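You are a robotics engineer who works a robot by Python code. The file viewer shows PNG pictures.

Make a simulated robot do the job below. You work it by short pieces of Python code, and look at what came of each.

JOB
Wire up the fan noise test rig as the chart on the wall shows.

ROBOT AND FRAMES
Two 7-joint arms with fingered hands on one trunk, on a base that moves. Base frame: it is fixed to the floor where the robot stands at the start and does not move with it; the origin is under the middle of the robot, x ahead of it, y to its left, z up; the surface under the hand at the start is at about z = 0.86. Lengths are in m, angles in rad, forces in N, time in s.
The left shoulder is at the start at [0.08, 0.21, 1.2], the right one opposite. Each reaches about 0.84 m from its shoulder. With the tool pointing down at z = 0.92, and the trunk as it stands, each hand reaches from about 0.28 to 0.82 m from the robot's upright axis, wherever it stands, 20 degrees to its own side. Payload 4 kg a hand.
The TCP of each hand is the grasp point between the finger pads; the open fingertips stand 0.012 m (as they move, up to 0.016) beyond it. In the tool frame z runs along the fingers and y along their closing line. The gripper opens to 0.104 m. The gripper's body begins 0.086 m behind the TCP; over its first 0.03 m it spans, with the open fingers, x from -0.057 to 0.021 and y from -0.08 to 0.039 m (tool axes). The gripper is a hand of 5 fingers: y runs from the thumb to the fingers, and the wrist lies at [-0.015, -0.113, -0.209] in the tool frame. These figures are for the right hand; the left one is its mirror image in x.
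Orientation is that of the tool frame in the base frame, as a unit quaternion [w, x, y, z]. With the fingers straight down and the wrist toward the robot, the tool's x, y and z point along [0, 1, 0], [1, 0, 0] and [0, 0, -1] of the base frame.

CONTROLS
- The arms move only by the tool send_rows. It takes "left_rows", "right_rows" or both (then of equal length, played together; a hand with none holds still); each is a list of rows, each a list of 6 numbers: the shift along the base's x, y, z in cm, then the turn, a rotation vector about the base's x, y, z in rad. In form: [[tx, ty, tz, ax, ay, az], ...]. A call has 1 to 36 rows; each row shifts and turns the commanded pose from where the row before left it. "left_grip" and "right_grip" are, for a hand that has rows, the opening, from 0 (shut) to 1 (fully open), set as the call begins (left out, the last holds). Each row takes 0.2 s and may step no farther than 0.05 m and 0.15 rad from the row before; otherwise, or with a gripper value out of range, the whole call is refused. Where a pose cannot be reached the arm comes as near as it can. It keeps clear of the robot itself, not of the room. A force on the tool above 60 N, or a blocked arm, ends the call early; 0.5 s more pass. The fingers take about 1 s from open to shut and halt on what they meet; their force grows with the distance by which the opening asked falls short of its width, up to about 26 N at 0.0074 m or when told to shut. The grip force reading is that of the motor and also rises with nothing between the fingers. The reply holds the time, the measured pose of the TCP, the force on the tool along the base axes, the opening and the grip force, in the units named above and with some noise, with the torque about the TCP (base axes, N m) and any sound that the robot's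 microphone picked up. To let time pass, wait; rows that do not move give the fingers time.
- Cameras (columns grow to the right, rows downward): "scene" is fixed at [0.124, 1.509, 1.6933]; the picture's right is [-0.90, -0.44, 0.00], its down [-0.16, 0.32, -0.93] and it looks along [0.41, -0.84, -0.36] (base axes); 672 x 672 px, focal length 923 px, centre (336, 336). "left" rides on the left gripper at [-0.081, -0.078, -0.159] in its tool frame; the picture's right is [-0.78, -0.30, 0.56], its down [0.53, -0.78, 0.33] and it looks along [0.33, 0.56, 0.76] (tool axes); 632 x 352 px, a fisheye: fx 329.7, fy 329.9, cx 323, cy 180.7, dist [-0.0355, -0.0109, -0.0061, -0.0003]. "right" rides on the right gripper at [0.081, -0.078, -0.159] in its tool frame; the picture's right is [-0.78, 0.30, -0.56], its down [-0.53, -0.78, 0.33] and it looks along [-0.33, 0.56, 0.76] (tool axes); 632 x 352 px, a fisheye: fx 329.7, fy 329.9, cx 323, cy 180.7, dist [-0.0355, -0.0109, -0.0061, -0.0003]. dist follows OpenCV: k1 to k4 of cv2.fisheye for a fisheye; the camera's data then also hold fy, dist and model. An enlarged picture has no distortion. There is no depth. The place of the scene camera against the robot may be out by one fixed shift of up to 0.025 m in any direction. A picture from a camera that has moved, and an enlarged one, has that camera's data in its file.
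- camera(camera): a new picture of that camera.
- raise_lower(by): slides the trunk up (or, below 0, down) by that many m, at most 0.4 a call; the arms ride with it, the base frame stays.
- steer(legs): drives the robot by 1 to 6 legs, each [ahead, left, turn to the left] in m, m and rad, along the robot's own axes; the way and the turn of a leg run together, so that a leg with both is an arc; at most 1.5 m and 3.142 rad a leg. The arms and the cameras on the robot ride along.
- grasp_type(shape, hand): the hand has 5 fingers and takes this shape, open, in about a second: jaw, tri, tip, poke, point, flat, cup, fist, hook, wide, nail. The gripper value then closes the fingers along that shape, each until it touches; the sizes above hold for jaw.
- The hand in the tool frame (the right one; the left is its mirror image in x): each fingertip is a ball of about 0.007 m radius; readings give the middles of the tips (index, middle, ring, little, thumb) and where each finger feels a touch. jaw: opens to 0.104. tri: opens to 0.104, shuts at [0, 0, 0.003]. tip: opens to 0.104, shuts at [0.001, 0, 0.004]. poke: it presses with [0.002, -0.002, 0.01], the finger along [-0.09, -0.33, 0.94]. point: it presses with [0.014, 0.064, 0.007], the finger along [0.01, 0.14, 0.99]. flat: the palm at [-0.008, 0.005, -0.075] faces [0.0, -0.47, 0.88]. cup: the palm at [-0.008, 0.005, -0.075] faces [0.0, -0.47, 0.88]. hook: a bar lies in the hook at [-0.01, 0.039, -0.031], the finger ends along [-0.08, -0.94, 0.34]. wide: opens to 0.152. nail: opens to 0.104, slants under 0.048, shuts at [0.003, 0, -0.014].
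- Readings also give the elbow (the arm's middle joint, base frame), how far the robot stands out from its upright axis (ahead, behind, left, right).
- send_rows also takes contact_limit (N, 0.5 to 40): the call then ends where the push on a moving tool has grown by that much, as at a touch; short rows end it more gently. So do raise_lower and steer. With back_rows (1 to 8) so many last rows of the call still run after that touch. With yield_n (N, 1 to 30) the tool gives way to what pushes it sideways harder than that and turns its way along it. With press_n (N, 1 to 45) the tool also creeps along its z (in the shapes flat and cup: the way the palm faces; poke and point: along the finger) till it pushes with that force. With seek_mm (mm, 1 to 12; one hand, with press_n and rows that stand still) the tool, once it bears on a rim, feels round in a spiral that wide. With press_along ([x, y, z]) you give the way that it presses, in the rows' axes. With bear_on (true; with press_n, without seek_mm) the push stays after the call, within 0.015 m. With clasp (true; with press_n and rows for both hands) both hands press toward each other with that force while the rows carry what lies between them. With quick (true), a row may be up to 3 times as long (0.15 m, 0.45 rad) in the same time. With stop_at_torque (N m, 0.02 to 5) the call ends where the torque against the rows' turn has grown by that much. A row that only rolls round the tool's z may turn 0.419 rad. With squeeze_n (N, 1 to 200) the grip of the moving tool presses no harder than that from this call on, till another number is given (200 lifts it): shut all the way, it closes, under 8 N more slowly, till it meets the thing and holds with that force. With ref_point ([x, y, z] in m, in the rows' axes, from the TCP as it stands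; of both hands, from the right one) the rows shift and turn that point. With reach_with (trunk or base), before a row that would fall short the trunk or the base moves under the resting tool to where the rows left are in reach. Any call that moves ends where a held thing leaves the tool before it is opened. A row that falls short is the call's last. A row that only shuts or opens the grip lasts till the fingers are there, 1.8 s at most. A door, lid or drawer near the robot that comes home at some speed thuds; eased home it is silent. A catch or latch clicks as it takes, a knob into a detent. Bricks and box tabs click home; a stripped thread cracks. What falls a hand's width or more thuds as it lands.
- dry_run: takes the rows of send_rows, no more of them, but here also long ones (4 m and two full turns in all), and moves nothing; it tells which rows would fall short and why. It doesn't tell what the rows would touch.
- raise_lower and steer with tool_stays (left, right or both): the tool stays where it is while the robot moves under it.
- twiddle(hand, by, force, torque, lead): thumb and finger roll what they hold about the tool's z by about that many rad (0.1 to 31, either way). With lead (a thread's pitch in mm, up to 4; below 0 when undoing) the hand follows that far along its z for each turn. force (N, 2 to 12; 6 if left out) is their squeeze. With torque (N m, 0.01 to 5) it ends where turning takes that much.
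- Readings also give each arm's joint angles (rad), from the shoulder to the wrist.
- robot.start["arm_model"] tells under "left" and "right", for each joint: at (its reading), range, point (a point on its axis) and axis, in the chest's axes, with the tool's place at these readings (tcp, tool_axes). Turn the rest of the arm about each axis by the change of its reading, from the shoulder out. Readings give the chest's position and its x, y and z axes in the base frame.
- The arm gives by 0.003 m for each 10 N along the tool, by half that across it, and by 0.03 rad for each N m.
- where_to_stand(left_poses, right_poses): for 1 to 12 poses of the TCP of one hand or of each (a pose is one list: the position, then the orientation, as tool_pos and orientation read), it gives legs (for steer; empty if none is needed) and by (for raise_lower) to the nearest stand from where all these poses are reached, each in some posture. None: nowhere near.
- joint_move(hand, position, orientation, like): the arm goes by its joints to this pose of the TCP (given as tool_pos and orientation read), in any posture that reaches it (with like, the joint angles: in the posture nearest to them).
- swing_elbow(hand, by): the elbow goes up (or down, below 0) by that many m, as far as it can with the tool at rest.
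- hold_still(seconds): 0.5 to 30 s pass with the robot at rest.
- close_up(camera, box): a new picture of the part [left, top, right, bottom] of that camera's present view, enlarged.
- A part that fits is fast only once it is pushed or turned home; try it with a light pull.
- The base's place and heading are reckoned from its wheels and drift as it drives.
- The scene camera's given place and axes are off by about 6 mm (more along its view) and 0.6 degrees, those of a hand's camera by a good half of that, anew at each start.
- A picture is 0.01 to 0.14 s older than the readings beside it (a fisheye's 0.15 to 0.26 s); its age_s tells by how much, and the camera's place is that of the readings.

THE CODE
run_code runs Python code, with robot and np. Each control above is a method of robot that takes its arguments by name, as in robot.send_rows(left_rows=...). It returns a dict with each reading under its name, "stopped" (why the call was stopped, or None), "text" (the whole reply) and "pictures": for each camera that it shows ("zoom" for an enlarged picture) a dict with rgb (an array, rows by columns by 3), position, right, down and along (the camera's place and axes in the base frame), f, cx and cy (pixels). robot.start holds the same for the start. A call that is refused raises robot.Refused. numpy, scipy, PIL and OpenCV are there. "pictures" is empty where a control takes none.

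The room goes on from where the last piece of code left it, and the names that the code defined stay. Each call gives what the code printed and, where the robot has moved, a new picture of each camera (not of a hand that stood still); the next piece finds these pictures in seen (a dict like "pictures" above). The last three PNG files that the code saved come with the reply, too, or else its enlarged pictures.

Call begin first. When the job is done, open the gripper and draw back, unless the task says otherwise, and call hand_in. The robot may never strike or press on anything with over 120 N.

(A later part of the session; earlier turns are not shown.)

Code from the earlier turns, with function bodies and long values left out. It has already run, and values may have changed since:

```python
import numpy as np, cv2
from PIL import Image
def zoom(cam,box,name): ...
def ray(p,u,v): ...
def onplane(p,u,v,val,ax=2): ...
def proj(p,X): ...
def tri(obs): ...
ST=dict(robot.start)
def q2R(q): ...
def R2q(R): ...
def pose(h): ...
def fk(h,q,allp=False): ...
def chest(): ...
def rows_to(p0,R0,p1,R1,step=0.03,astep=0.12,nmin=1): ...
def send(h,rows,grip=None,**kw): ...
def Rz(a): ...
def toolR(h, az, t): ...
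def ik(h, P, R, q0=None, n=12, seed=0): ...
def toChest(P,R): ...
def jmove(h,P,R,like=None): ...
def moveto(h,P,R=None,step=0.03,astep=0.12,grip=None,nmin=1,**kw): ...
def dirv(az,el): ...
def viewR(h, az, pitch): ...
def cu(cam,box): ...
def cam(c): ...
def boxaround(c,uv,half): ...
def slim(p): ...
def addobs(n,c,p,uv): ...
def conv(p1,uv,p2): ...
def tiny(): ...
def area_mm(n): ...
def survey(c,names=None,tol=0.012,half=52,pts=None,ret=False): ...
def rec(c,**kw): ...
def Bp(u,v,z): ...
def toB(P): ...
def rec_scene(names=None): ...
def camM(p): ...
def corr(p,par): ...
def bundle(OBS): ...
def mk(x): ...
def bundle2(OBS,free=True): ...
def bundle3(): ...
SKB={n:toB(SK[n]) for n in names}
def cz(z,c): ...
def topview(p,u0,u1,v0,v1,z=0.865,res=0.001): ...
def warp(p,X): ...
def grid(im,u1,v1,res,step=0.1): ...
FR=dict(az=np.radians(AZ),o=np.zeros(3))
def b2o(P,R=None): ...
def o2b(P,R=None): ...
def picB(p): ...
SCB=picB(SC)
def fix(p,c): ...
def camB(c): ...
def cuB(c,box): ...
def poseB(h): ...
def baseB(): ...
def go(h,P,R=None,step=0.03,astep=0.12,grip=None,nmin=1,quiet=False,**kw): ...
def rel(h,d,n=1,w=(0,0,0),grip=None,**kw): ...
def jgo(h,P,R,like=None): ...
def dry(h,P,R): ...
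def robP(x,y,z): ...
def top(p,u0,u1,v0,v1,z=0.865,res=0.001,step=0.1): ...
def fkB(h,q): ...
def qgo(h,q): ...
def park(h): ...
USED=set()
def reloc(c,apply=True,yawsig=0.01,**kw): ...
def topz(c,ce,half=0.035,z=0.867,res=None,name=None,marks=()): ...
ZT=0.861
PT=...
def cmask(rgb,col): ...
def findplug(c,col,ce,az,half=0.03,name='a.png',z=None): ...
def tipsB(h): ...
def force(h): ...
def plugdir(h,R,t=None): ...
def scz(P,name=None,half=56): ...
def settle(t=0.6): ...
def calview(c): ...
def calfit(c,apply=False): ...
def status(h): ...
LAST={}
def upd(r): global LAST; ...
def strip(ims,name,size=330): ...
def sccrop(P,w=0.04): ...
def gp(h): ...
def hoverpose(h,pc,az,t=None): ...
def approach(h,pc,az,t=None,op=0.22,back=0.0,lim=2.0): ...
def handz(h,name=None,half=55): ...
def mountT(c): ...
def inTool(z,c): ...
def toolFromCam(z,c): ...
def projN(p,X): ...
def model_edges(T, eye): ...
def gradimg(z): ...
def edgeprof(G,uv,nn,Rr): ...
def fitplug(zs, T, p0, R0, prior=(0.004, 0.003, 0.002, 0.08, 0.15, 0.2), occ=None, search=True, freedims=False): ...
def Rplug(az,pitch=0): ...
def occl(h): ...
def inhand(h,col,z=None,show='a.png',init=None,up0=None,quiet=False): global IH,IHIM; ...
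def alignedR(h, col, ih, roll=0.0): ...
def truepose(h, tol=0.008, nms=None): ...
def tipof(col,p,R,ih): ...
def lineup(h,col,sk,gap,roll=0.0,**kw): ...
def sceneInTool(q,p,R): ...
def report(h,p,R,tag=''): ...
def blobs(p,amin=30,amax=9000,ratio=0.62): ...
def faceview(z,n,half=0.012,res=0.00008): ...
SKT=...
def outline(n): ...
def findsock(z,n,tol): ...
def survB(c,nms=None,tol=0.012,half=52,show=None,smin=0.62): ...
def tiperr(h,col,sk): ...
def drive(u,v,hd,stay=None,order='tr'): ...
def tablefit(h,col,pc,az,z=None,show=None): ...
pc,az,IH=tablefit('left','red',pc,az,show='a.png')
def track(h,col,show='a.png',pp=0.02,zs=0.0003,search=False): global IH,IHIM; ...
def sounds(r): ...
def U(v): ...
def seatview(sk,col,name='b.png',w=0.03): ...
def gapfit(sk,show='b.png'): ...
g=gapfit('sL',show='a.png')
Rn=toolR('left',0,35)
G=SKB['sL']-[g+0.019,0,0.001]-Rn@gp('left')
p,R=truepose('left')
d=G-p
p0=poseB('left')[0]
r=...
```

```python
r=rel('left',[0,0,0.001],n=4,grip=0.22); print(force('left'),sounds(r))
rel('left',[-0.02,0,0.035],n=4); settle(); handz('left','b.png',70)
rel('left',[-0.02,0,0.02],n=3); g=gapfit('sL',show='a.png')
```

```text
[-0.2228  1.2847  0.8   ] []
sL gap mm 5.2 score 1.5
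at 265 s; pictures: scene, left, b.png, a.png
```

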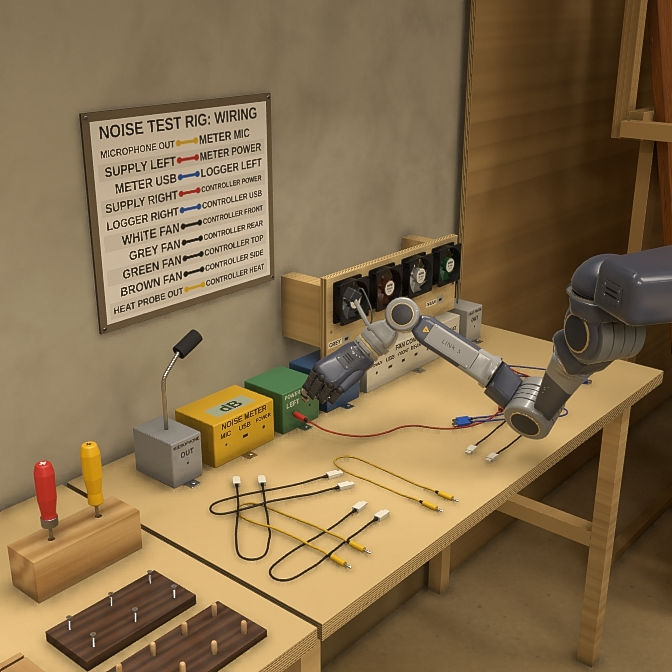

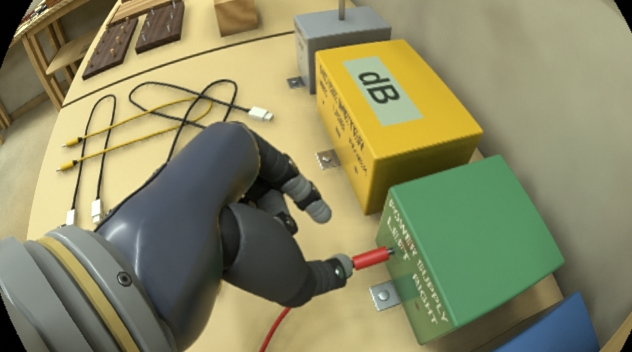

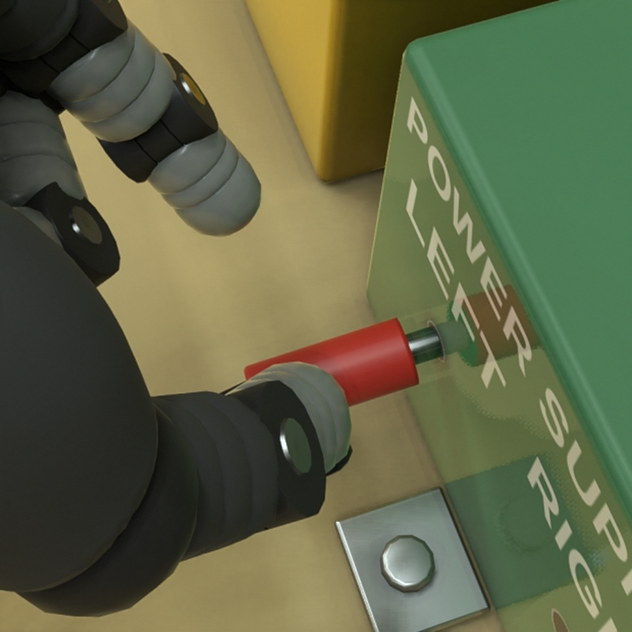

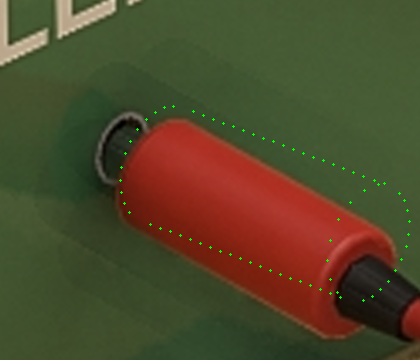

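```python
upd(robot.grasp_type(shape='nail',hand='left')); TILT=25
rel('left',[0,0,0],n=4,grip=0.2)
Rn=toolR('left',0,25); G=SKB['sL']-[0.0425,0,0.0055]-Rn@gp('left')
go('left',G+[-0.025,0,0.025],Rn); settle(); p,R=truepose('left'); d=G-p
rel('left',[d[0],d[1],0.0],n=3); rel('left',[0,0,d[2]],n=5,contact_limit=3); settle(0.5); print(np.mean(tipsB('left'),0)-SKB['sL']); a=handz('left',None,70)
rel('left',[0,0,0],n=6,grip=0.02,squeeze_n=6); status('left')
rel('left',[0,0,0.0055],n=3); settle(0.5); status('left'); b=handz('left',None,70); strip([a,b],'a.png',500); seatview('sL','red');
```

```text
truepose ['mMIC', 'mUSB', 'mPOW', 'sL', 'sR'] shift mm [ 1.   0.5 -0.6] vs tcp reading [ 0.5  1.2 -1.6] maxres 0.15
[-0.044  -0.0006 -0.003 ]
left open 0.0029 grip 0.1 tips [-0.0038, 0.0089, -0.0134] [-0.0016, -0.0093, -0.0152] touch None F [-0.3 -0.2  0. ]
left open 0.003 grip 0.1 tips [-0.0042, 0.0088, -0.0141] [-0.0016, -0.0093, -0.0152] touch None F [-0.7 -0.1 -1. ]
at 278 s; pictures: scene, left, a.png, b.png
```

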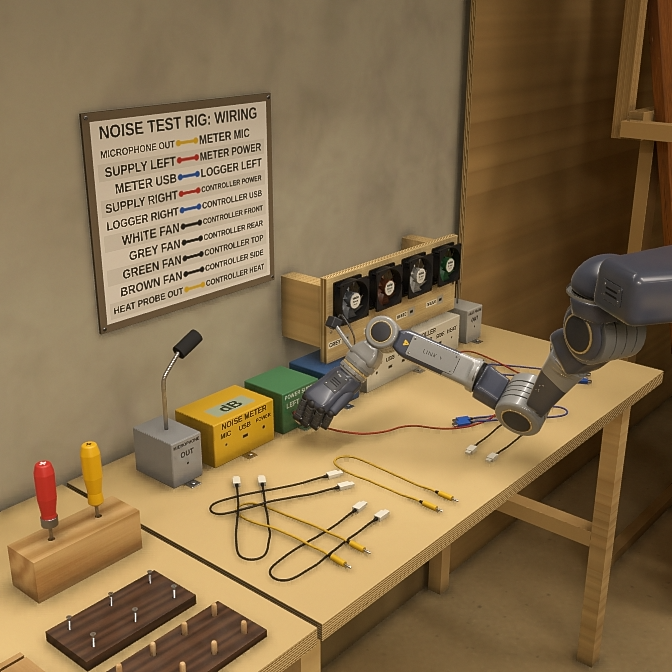

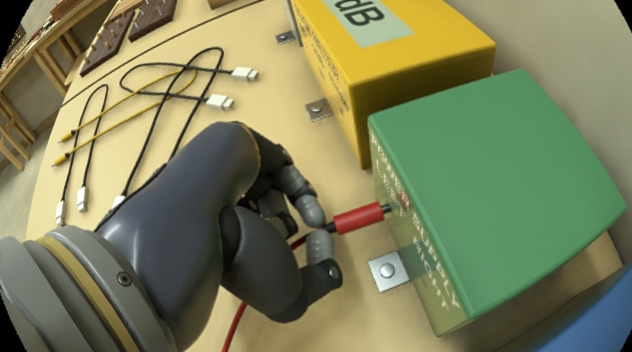

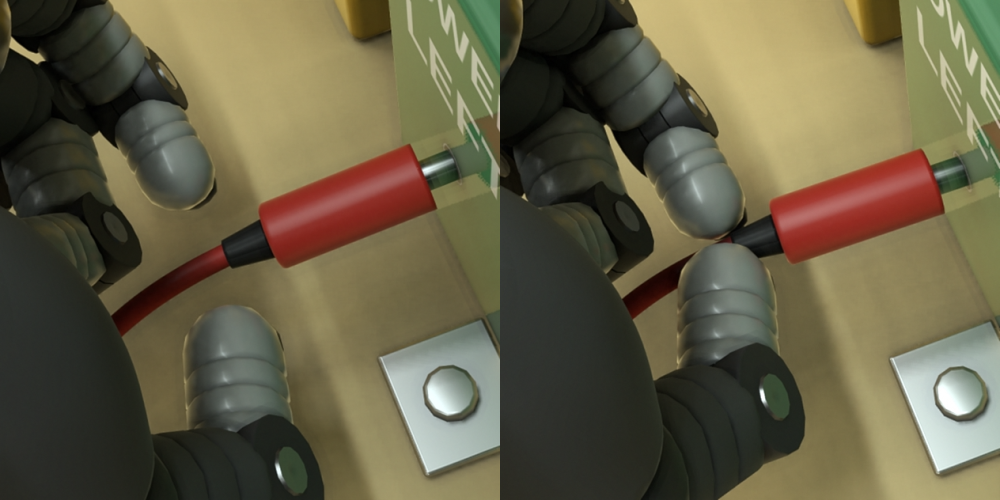

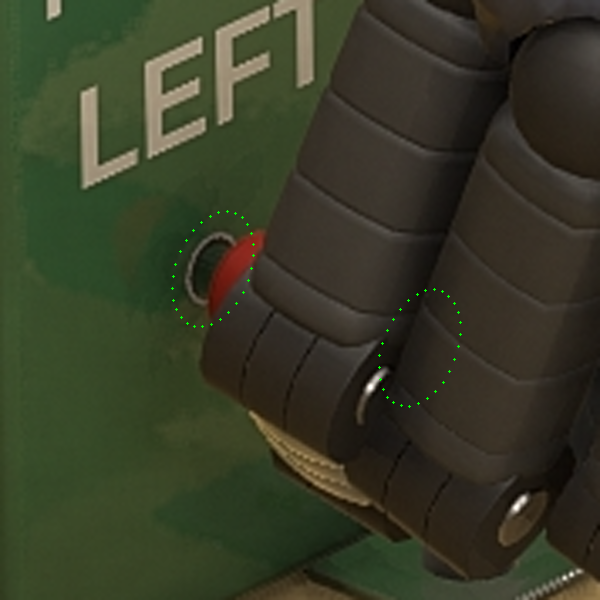

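```python
rel('left',[0,0,-0.001],n=1)
for k in range(9):
    r=rel('left',[0.002,0,0],n=2); print(((np.mean(tipsB('left'),0)-SKB['sL'])*1000).round(1),force('left').round(1),r['left_opening'],r['left_grip_force'],sounds(r))
    if force('left')[0]<-17 or abs(force('left')[2])>6: break
settle(0.5); status('left'); handz('left','a.png',70); seatview('sL','red');
```

```text
[-41.9   0.9  -0.5] [ 0.2 -0.3  0.1] 0.0034 0.1 []
[-40.6   1.   -0.1] [-0.9 -0.2  0.1] 0.0037 0.2 []
[-40.9   0.6  -0.4] [-5.6 -0.5 -1. ] 0.0026 0.0 []
[-39.1   1.5  -1.3] [-10.9   0.   -0.4] 0.0027 0.1 []
[-40.    1.9   0.2] [-12.9  -0.1  -0.2] 0.003 0.1 []
[-39.3   2.9   0.1] [-18.5  -0.6  -1. ] 0.0028 0.1 []
left open 0.0028 grip 0.0 tips [-0.0039, 0.0089, -0.0125] [-0.0015, -0.0086, -0.015] touch [[-0.0068, 0.0043, -0.0065], None, None, None, [-0.0062, -0.0045, -0.0083]] F [-18.9  -0.5  -0.7]
at 287 s; pictures: scene, left, a.png, b.png
```

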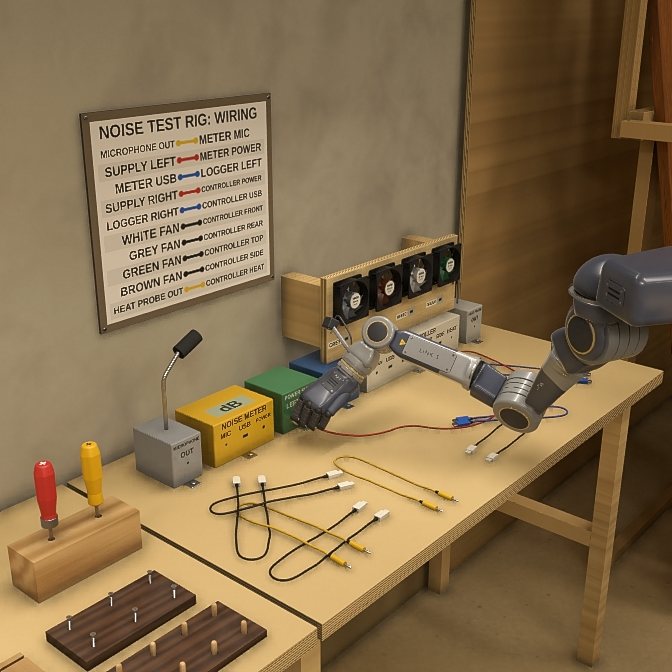

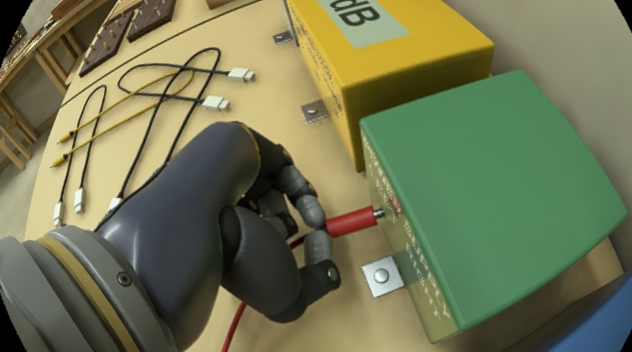

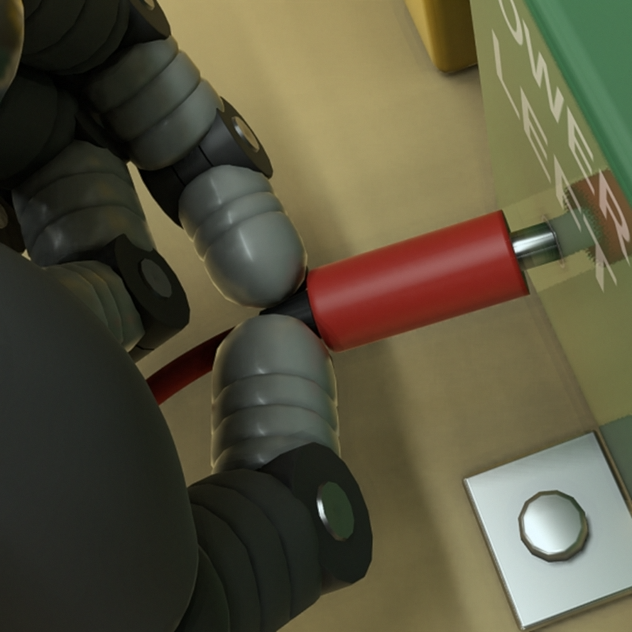

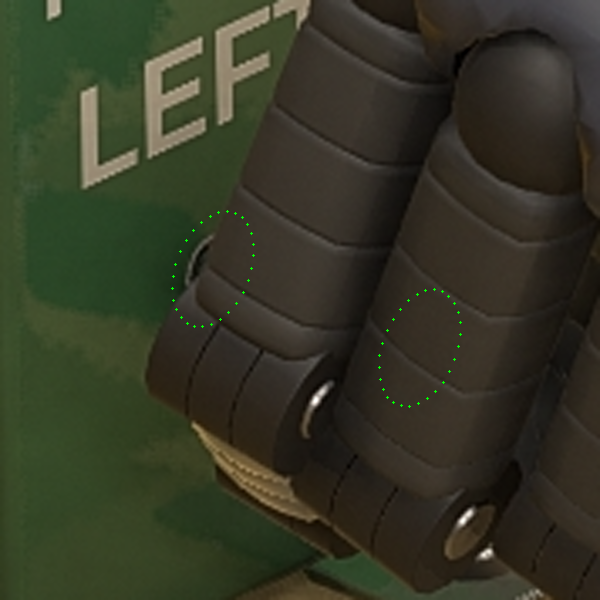

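```python
rel('left',[-0.009,0,0],n=3); rel('left',[0,0,0],n=3,grip=0.2); rel('left',[-0.03,0,0.035],n=4); settle()
def sockfit(h,sk,g0=0.005,show='a.png',pitch=0):
    col=SKT[sk]; T=PT[col]; L=camB(h); z=cuB(h,boxaround(h,proj(L,SKB[sk]-[0.015,0,0]),53)); q=sccrop(SKB[sk]-[0.015,0,0],0.03)
    USED.add(sk); pt,Rt=truepose(h); p,R=toolFromCam(z,h); z['position']=z['position']+pt-p
    pf,Rf,ims,info=fitplug([q],T,SKB[sk]-[g0,0,0],Rplug(0,pitch),prior=(0.004,0.0005,0.0007,0.05,0.2,0.03))
    pf,Rf,ims,info=fitplug([z,q],T,pf,Rf,prior=(0.003,0.002,0.002,0.05,0.2,0.2),search=True)
    d=Rf[:,0]; print('front-socket mm',((pf-SKB[sk])*1000).round(1),'yaw %.1f pitch %.1f'%(np.degrees(np.arctan2(d[1],d[0])),np.degrees(np.arcsin(d[2]))),'inl %.2f'%info['inl'])
    if show: strip(ims,show,480)
    return pf,Rf
pf,Rf=sockfit('left','sL',pitch=6)
```

```text
truepose ['mic', 'mMIC', 'mUSB', 'mPOW', 'sR'] shift mm [0.9 1.7 0.1] vs tcp reading [ 1.5  0.8 -1.7] maxres 0.33
front-socket mm [-4.8  0.2 -0.7] yaw -2.1 pitch 5.4 inl 0.76
at 291 s; pictures: scene, left, a.png
```

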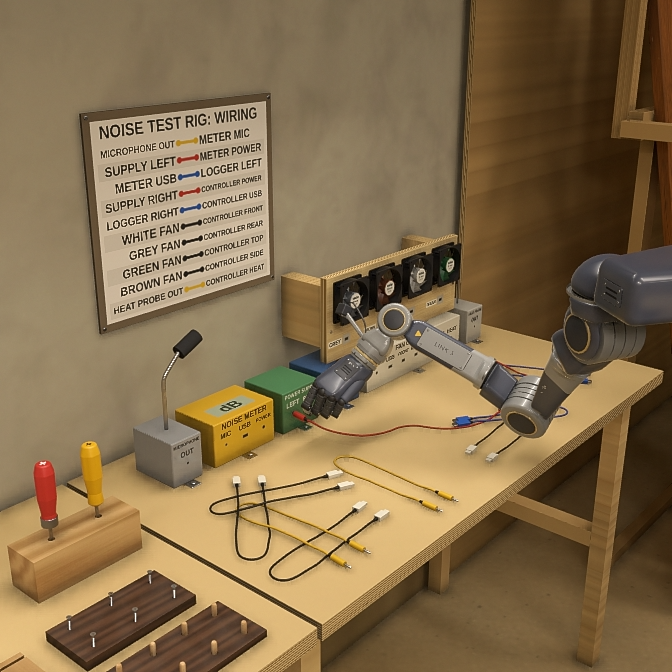

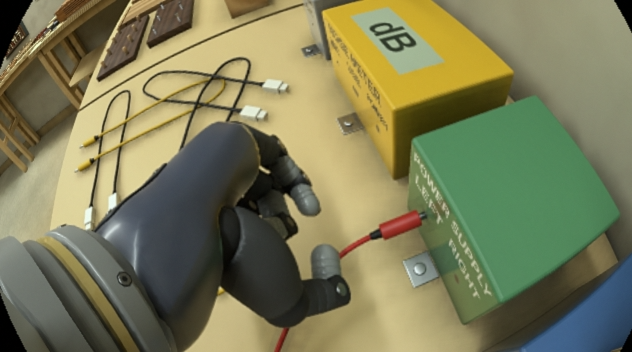

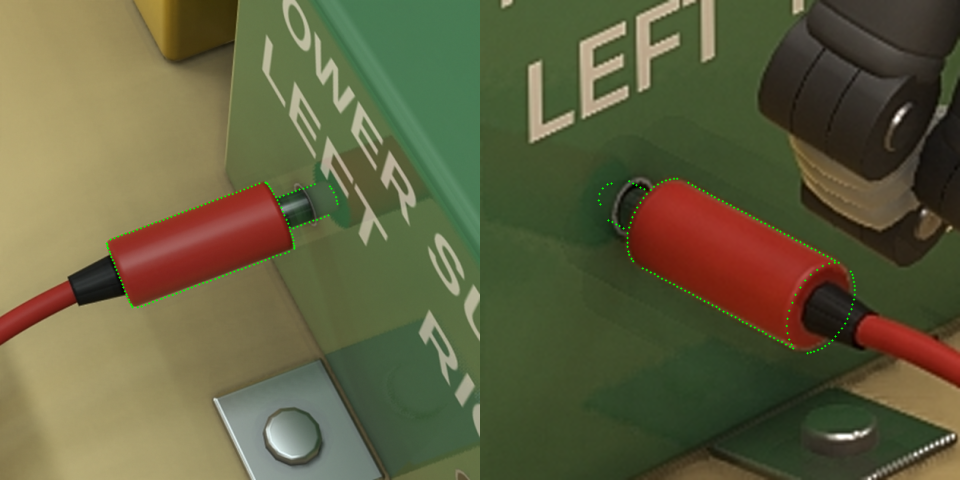

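```python
def pinchB(h): p,R=poseB(h); return p+R@gp(h)
Rn=toolR('left',0,25); G=SKB['sL']-[0.042,0,0.002]-Rn@gp('left')
p,R=truepose('left'); bias=p-poseB('left')[0]; d=G-p
rel('left',[d[0],d[1],0.0],n=3); rel('left',[0,0,d[2]],n=5,contact_limit=3)
rel('left',[0,0,0],n=4,grip=0.02); rel('left',[0,0,0.0055],n=3); settle(0.5)
def gapnow(h,sk):
    col=SKT[sk]; T=PT[col]; L=camB(h); z=cuB(h,boxaround(h,proj(L,SKB[sk]-[0.015,0,0]),53)); p,R=toolFromCam(z,h); oc=[(p+R@c_,r_) for c_,r_ in occl(h)]
    pf,Rf,ims,info=fitplug([z],T,SKB[sk]-[0.004,0,0],Rplug(0,0),prior=(0.004,0.002,0.0003,0.05,0.02,0.2),occ=oc)
    d=Rf[:,0]; print('  front-socket mm',((pf-SKB[sk])*1000).round(1),'apparent yaw %.1f'%np.degrees(np.arctan2(d[1],d[0])),'inl %.2f'%info['inl']); return ims[0]
ims=[gapnow('left','sL')]
for k in range(7):
    r=rel('left',[0.002,-0.0002,0],n=2); print(((pinchB('left')+bias-SKB['sL'])*1000).round(1),force('left').round(1),sounds(r))
    if force('left')[0]<-13 or abs(force('left')[2])>6: break
settle(0.5); status('left'); ims.append(gapnow('left','sL')); strip(ims,'a.png',480); seatview('sL','red');
```

```text
truepose ['mic', 'mMIC', 'mUSB', 'mPOW', 'sR'] shift mm [0.9 1.7 0.1] vs tcp reading [ 1.5  0.8 -1.7] maxres 0.33
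  front-socket mm [-5.8 -0.1 -0. ] apparent yaw 1.2 inl 0.89
[-40.1   0.3   2. ] [ 0.6 -0.  -0.2] []
[-36.4   1.1   4.3] [ 1.5 -0.5 -0.3] []
[-36.   -0.2   2.8] [-1.2 -0.8  0.4] []
[-35.6  -0.9   4.1] [-0.4  0.7  2. ] []
[-32.7  -0.1   3.4] [-2.2 -1.2  1.5] []
[-31.4  -1.2   2.9] [-2.5 -1.   1.4] []
[-28.8  -0.3   4.2] [-0.9  0.5  2.4] []
left open 0.0016 grip 0.1 tips [-0.0038, 0.0079, -0.0141] [-0.0027, -0.0077, -0.0149] touch [[0.0016, 0.0019, -0.0084], None, None, None, [0.0009, -0.002, -0.0079]] F [-1.5 -0.2  2.6]
  front-socket mm [-6.1 -1.8 -0.1] apparent yaw 3.5 inl 0.90
at 304 s; pictures: scene, left, a.png, b.png
```

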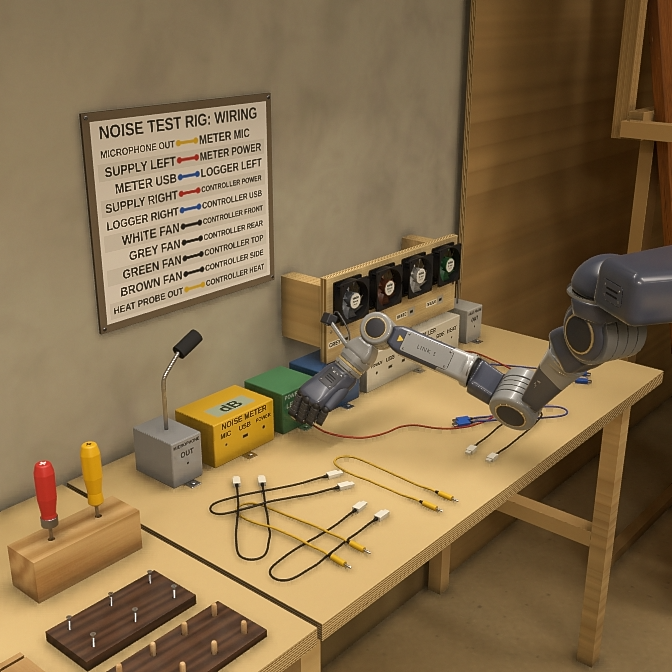

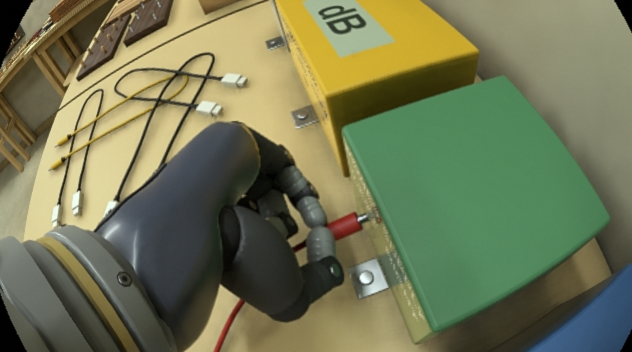

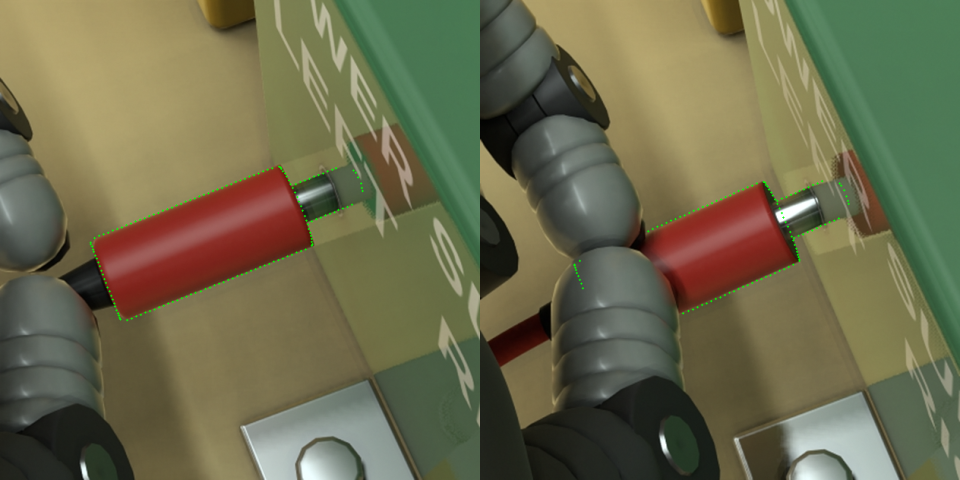

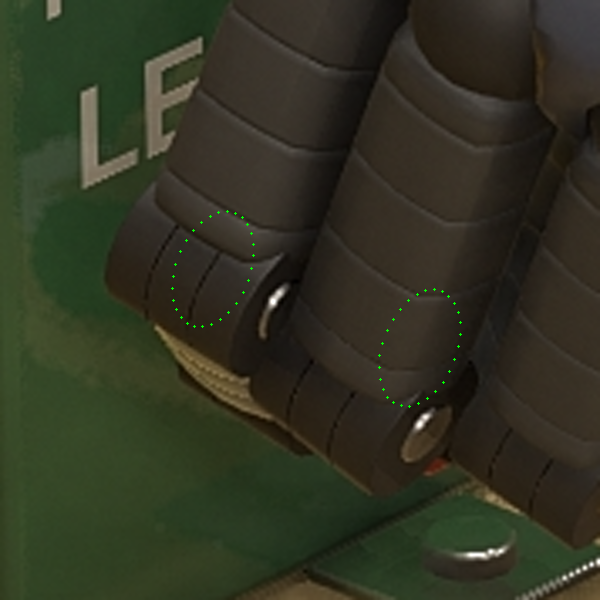

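```python
rel('left',[0,0,0.004],n=2,grip=0.2); rel('left',[-0.035,0,0.035],n=4); settle()
pf,Rf=sockfit('left','sL',pitch=10)
```

```text
truepose ['mMIC', 'mUSB', 'mPOW', 'sR'] shift mm [ 0.9  1.4 -1.3] vs tcp reading [0.9 0.7 0.1] maxres 0.18
front-socket mm [-5.3  0.2 -0.9] yaw -0.7 pitch 8.3 inl 0.91
at 307 s; pictures: scene, left, a.png
```

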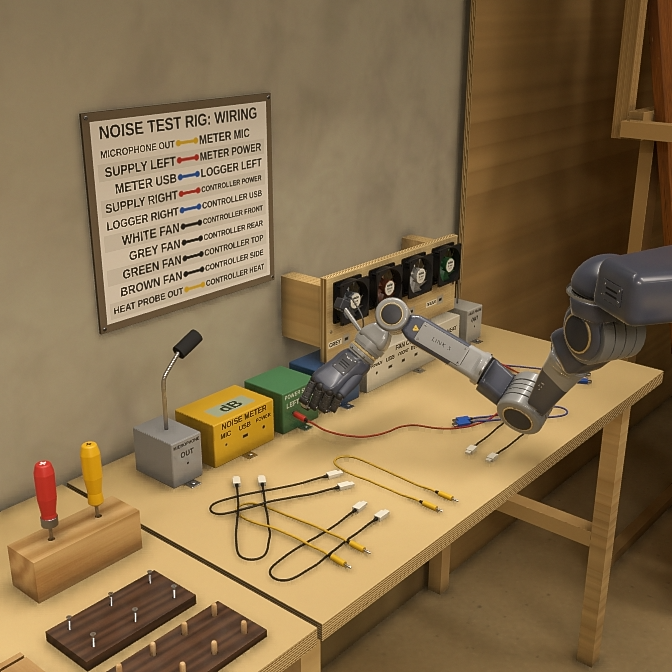

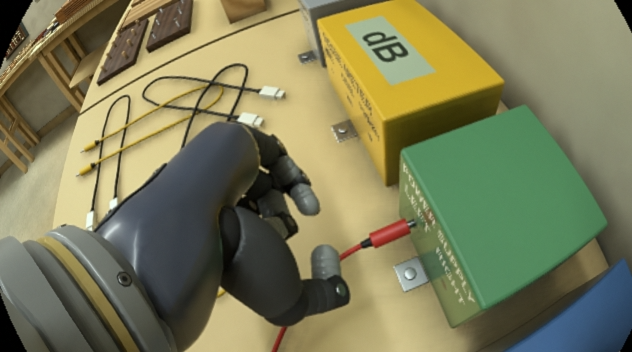

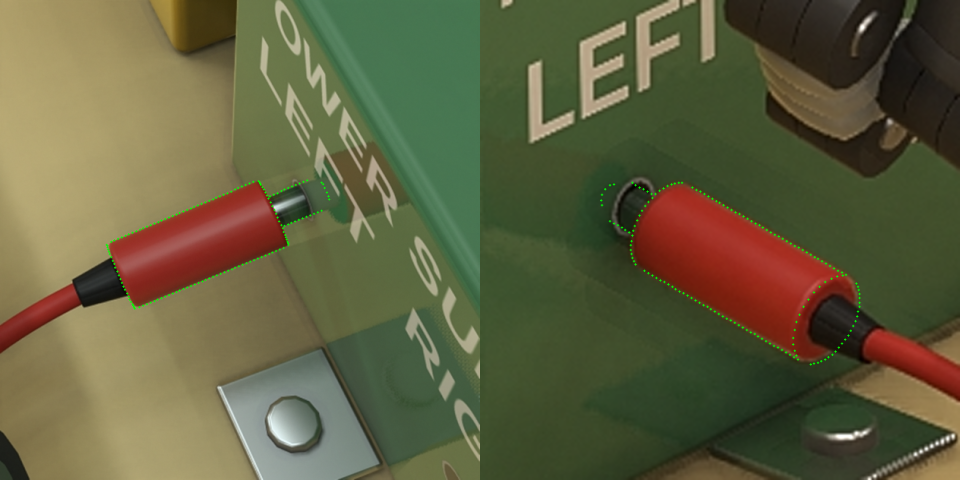

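```python
for uv in [(325,277),(327,362),(458,236),(457,308)]: print('panel',onplane(SCB,*uv,0.9757,0))
TILT=12; Rn=toolR('left',0,TILT); G=pf-0.017*Rf[:,0]+[0,0,0.0015]-Rn@gp('left')
go('left',G+[-0.06,0,0.025],Rn); settle(); p,R=truepose('left'); bias=p-poseB('left')[0]; d=G-p
rel('left',[d[0],d[1],0.0],n=4); rel('left',[0,0,d[2]],n=5,contact_limit=3); settle(0.5); print(((pinchB('left')+bias-SKB['sL'])*1000).round(1))
rel('left',[0,0,0],n=6,grip=0.0,squeeze_n=20); status('left')
rel('left',[0,0,0.0034],n=2); settle(1); status('left'); print(((pinchB('left')+bias-SKB['sL'])*1000).round(1),LAST.get('left_mean force')); handz('left','a.png',70); seatview('sL','red');
```

```text
panel [0.9757 0.1325 1.1496]
panel [0.9757 0.1263 0.9585]
panel [ 0.9757 -0.3641  1.1407]
panel [ 0.9757 -0.3764  0.9512]
truepose ['sR'] shift mm [0.1 1.  0. ] vs tcp reading [-0.2  0.7  2. ] maxres 0.01
[-23.6   1.2  -0.5]
left open 0.0059 grip 20.1 tips [-0.0041, 0.0075, -0.0144] [-0.0028, -0.013, -0.0163] touch [[-0.0046, 0.0033, -0.0142], None, None, None, [-0.0032, -0.0081, -0.0154]] F [-1.8 -2.   1. ]
left open 0.0058 grip 19.9 tips [-0.0041, 0.0075, -0.0144] [-0.0028, -0.013, -0.0163] touch [[-0.0038, 0.0042, -0.0141], None, None, None, [-0.0029, -0.0079, -0.0143]] F [-0.2  0.8 -1.2]
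[-22.8   1.1  -0.1] [0.02, 0.2, -1.2]
at 315 s; pictures: scene, left, a.png, b.png
```

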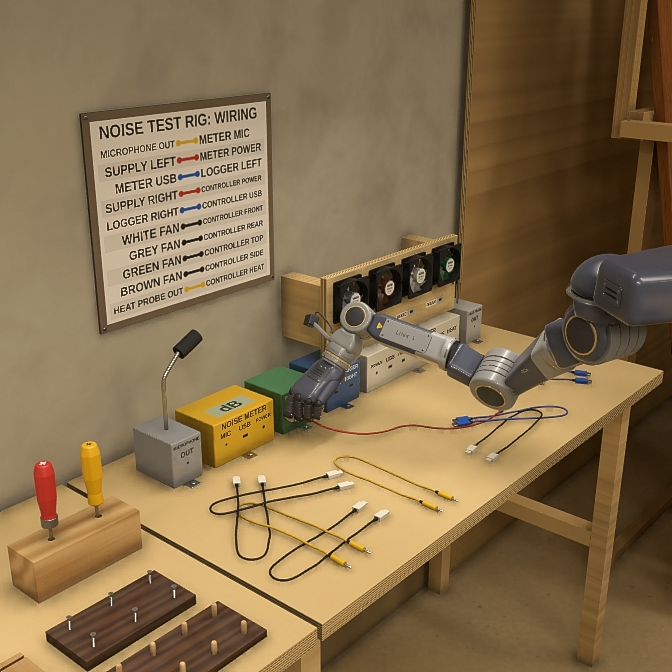

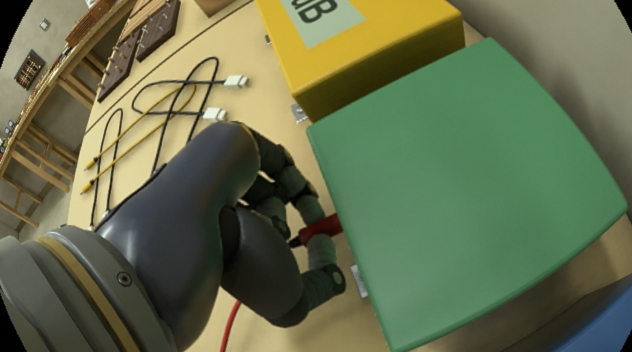

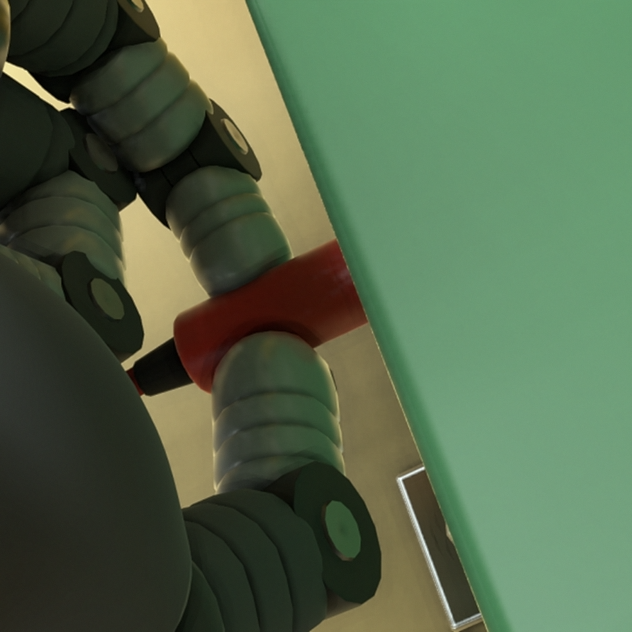

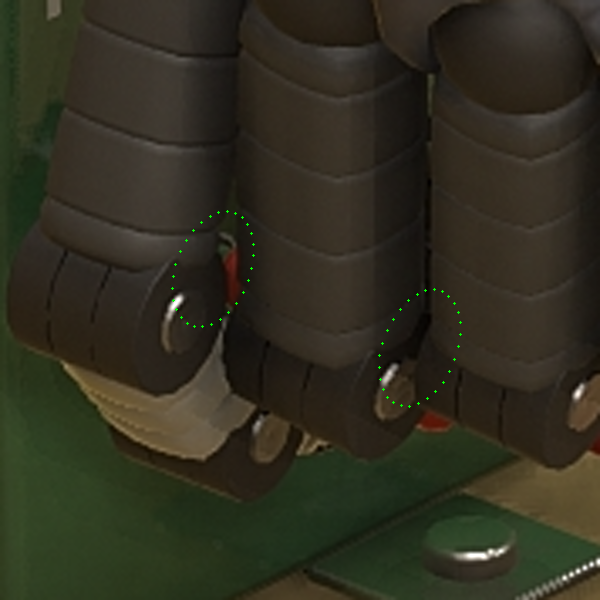

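```python
def wig(h,rad,n=8,turns=1,**kw):
    a=np.linspace(0,2*np.pi*turns,n*turns+1); P=np.r_[[[0,0,0]],np.c_[0*a,rad*np.sin(a),rad*np.cos(a)],[[0,0,0]]]; M=Rz(FR['az'])
    rows=[list(map(float,list(M@d*100)+[0,0,0])) for d in np.diff(P,axis=0)]
    return send(h,rows,**kw)
def log(h,sk,r): print(((pinchB(h)+bias-SKB[sk])*1000).round(1),'F',force(h).round(1),'op',r[h+'_opening'],'g',r[h+'_grip_force'],sounds(r),r['stopped'] or '')
r=rel('left',[0,0,0.0015],n=2); log('left','sL',r)
r=rel('left',[0,0,0],n=6,press_n=14,press_along=U([1,0,0])); log('left','sL',r)
r=wig('left',0.0015,press_n=14,press_along=U([1,0,0])); log('left','sL',r)
settle(0.5); status('left'); handz('left','a.png',70); seatview('sL','red');
```

```text
[-24.3   1.7   2.9] F [-0.9 -0.3 -2.2] op 0.0053 g 19.9 [] 
[-19.1   2.8   2.8] F [-13.    0.7  -0.7] op 0.0053 g 20.3 [] 
[-15.1   1.3   3.7] F [-13.6   0.3  -1.6] op 0.0054 g 20.8 ['heard: snap'] 
left open 0.0054 grip 19.8 tips [-0.0041, 0.0075, -0.0144] [-0.0015, -0.0117, -0.016] touch [[-0.0039, 0.0049, -0.0136], None, None, None, [-0.0026, -0.0067, -0.0138]] F [-14.7  -0.9  -0.7]
at 320 s; pictures: scene, left, a.png, b.png
```

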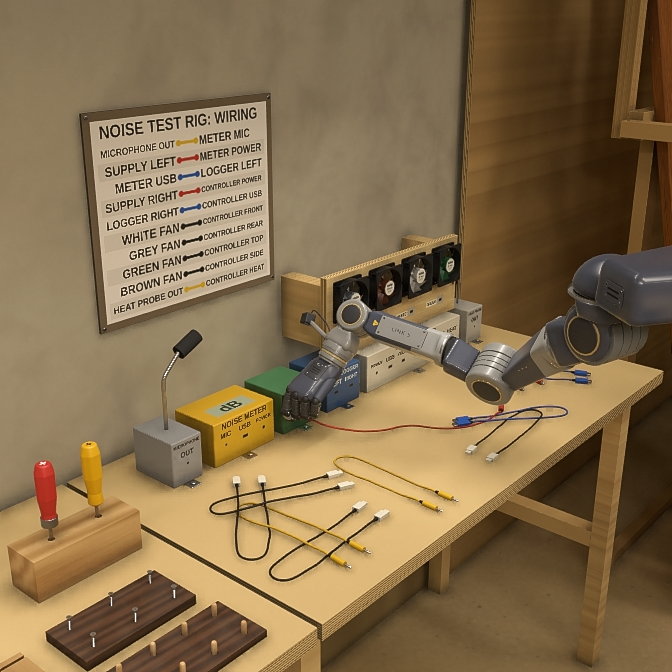

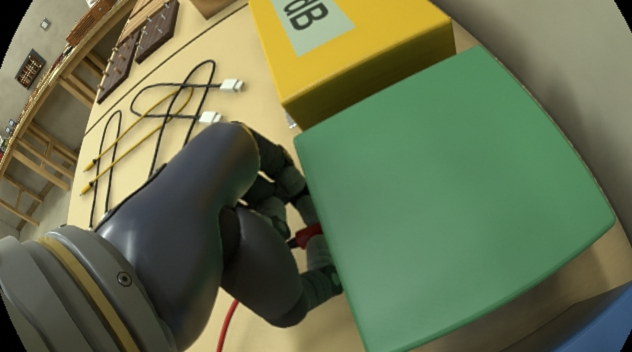

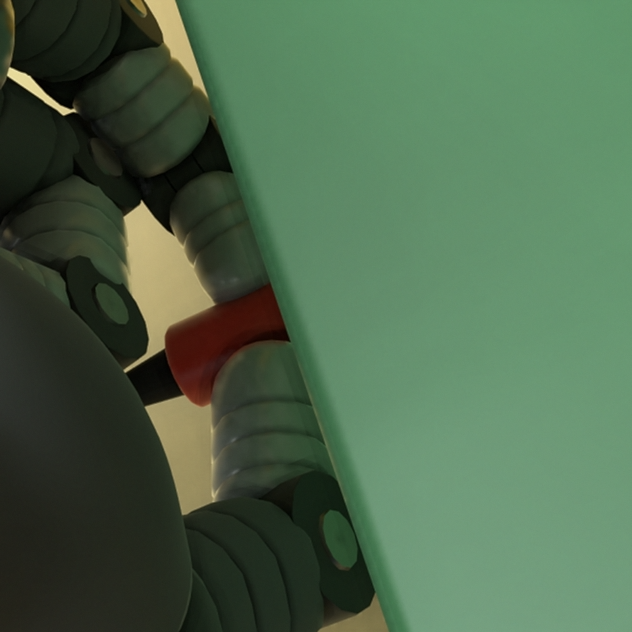

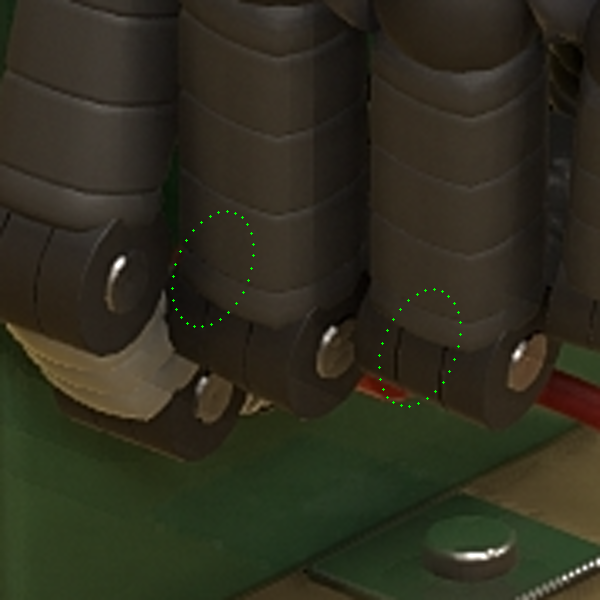

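```python
def pulltest(h,sk,F=2.5):
    for k in range(14):
        f=force(h)[0]
        if f>F-0.5: break
        r=rel(h,[-min(0.003,max(0.0007,(F-f)*0.0004)),0,0],n=1)
    settle(0.6); print('pull',((pinchB(h)+bias-SKB[sk])*1000).round(1),(Rz(FR['az']).T@np.array(LAST[h+'_mean force'])).round(1),sounds(r))
pulltest('left','sL')
rel('left',[0.0008,0,0],n=4,grip=0.2); rel('left',[-0.01,0,0.03],n=3); rel('left',[-0.05,0,0.02],n=3); settle(); gapfit('sL',show='a.png'); USED.add('sL')
z=cuB('scene',[410,360,590,490]); Image.fromarray(z['rgb']).save('b.png')
```

```text
pull [-19.1  -0.3   2.3] [ 3.6 -0.3 -1.6] []
sL gap mm -0.4 score 3.8
at 328 s; pictures: scene, left, a.png, b.png
```

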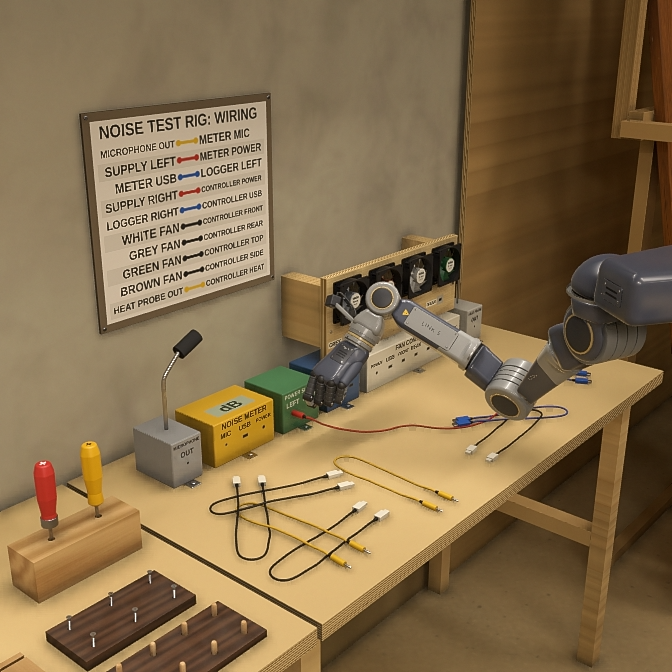

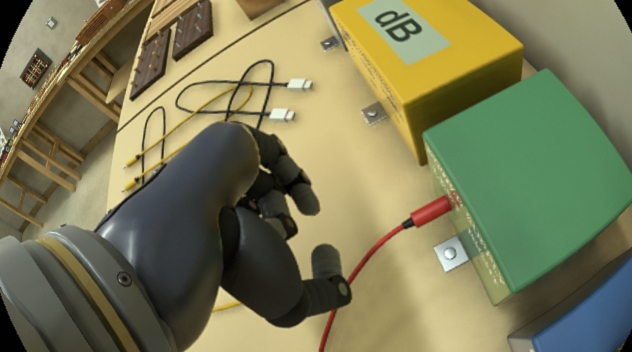

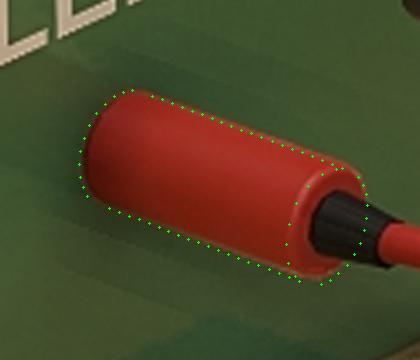

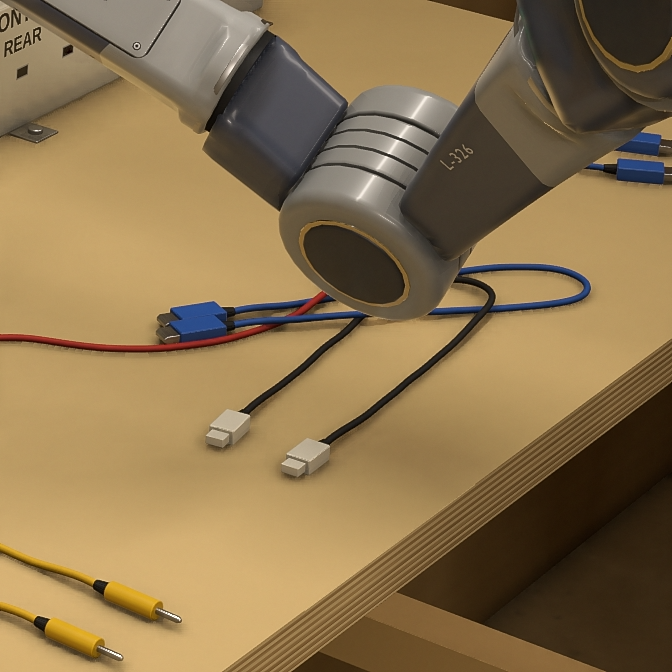

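```python
def elbowok(h):
    e=o2b(ST[h+'_elbow'])
    if e[0]>0.42 and e[2]<0.945: print('ELBOW LOW',e)
    return e
def look(h,col,pc,az,t=None,name='a.png'):
    pc=np.array([pc[0],pc[1],ZT+PT[col]['h']/2]); r=go(h,*hoverpose(h,pc,az,t),grip=0.22); settle(); elbowok(h)
    return findplug(h,col,pc,az,name=name)
def grasp(h,col,pc,az,back=0.002,sq=20,op=None,show='a.png',press=3):
    global IH
    op=op or (PT[col]['w']+0.010)/0.104
    approach(h,pc,az,op=op,back=back); elbowok(h)
    c2,a2,_=tablefit(h,col,pc,az)
    rel(h,[0,0,0],n=3,press_n=press,press_along=[0,0,-1])
    r=rel(h,[0,0,0],n=9,grip=0.0,squeeze_n=sq,press_n=press,press_along=[0,0,-1]); settle(0.5); status(h)
    c2,a2,IH=tablefit(h,col,c2,a2,show=show); report(h,*IH); return c2,a2
def goP(h,P,az,t=None,**kw):
    R=toolR(h,az,TILT if t is None else t); r=go(h,np.array(P,float)-R@gp(h),R,**kw); elbowok(h); return r
def place(h,col,P,az,op=None):
    goP(h,[P[0],P[1],0.880],az,step=0.015)
    r=rel(h,[0,0,-0.016],n=8,contact_limit=1.5)
    rel(h,[0,0,0],n=4,grip=op or (PT[col]['w']+0.010)/0.104); settle(0.5)
    return tablefit(h,col,pinchB(h),az)[:2]
def overview(name='c.png',u0=0.46,u1=0.96,v0=-0.55,v1=0.72):
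    L=camB('scene'); out=None; res=0.0012
    Xg=np.dstack(np.broadcast_arrays(np.arange(u1,u0,-res)[:,None],np.arange(v1,v0,-res)[None,:],0.865)); out=warp(L,Xg)
    for box in ([180,420,420,660],[330,330,570,570],[430,290,670,530]):
        z=cuB('scene',box); im=warp(z,Xg); m=warp(dict(z,rgb=np.full_like(z['rgb'],255)),Xg)[...,0]>254; out[m]=im[m]
    Image.fromarray(grid(out,u1,v1,res)).save(name)
TILT=15
P,R=hoverpose('left',np.array([0.70,-0.09,0.867]),-60); print(dry('left',P,R))
goP('left',[0.75,0.1,0.96],-30); print(ST['left_joint angles'])
o=look('left','red',[0.70,-0.09],-60); print(ST['left_joint angles'],elbowok('left'))
```

```text
every row is in reach
left fingertips at the last pose, as now bent (base frame): [[0.646, -0.215, 0.927], [0.619, -0.201, 0.956], [0.611, -0.185, 0.959], [0.607, -0.173, 0.963], [0.611, -0.224, 0.928]]
ELBOW LOW [0.4237 0.0503 0.9318]
[-0.265, 0.527, 0.546, 1.854, -0.888, -1.77, 1.047]
red centre [ 0.6729 -0.0924] az -63.5 len 0.027 wid 0.0122
[-0.597, 0.332, 0.368, 1.922, -0.714, -1.759, 1.138] [0.3666 0.0828 0.9104]
at 332 s; pictures: scene, left, a.png
```

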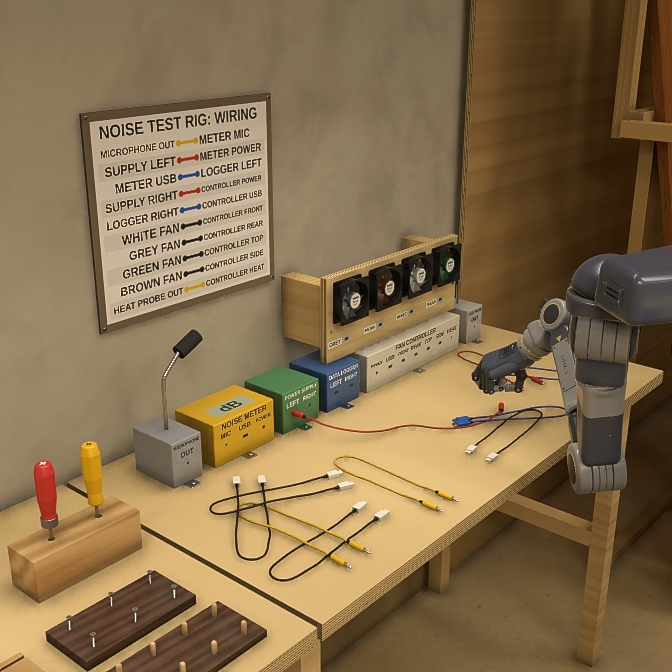

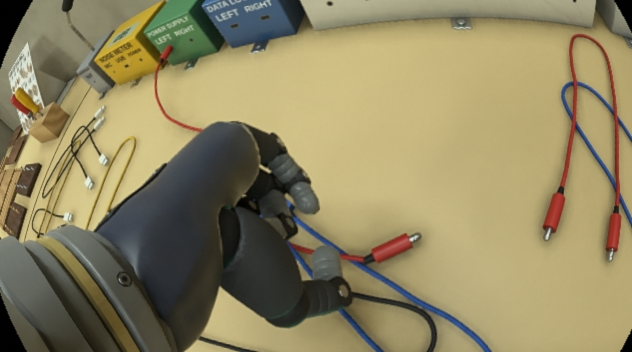

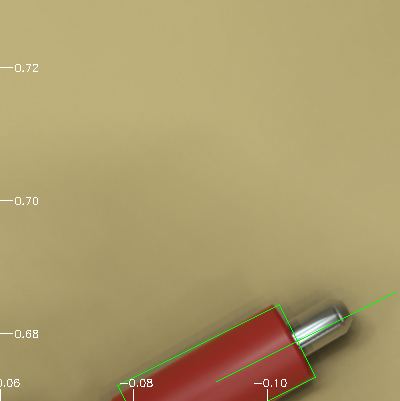

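```python
r=upd(robot.raise_lower(by=0.06,tool_stays='left')); print(r['chest position'],elbowok('left'))
pc,az=look('left','red',[0.671,-0.092],-63)
pc,az=grasp('left','red',pc,az,back=0.001,sq=15,show='b.png'); print(elbowok('left'))
```

```text
[0.1639, 0.0125, 1.2581] [0.3494 0.1212 0.9582]
red centre [ 0.6711 -0.0927] az -59.75 len 0.029 wid 0.0128
STOPPED: stopped in row 10 (left hand): the force on the tool changed by as much as was asked; the commanded pose now lies on the row's line, as far along as the tool got
tips mid [ 0.6711 -0.0929  0.8676] want [ 0.6706 -0.0919  0.8683]
tablefit [ 0.6713 -0.0913  0.8671] -59.7 inl 0.95 rel. pinch mm [-1.4  1.4 -2.1]
left open 0.0047 grip 14.7 tips [-0.0044, 0.0079, -0.0137] [-0.0011, -0.0118, -0.016] touch [[-0.0031, 0.0038, -0.0126], None, None, None, [-0.0024, -0.0071, -0.013]] F [ 1.7 -0.1  4.3]
tablefit [ 0.6717 -0.0905  0.867 ] -76.4 inl 0.60 rel. pinch mm [-1.   1.2 -1.1]
 front (fwd,left,up) mm [12.8 -2.6 -1.1] yaw -16.5 pitch -0.1 roll 0.4
[0.3485 0.1134 0.9626]
at 345 s; pictures: scene, right, left, a.png, b.png
```

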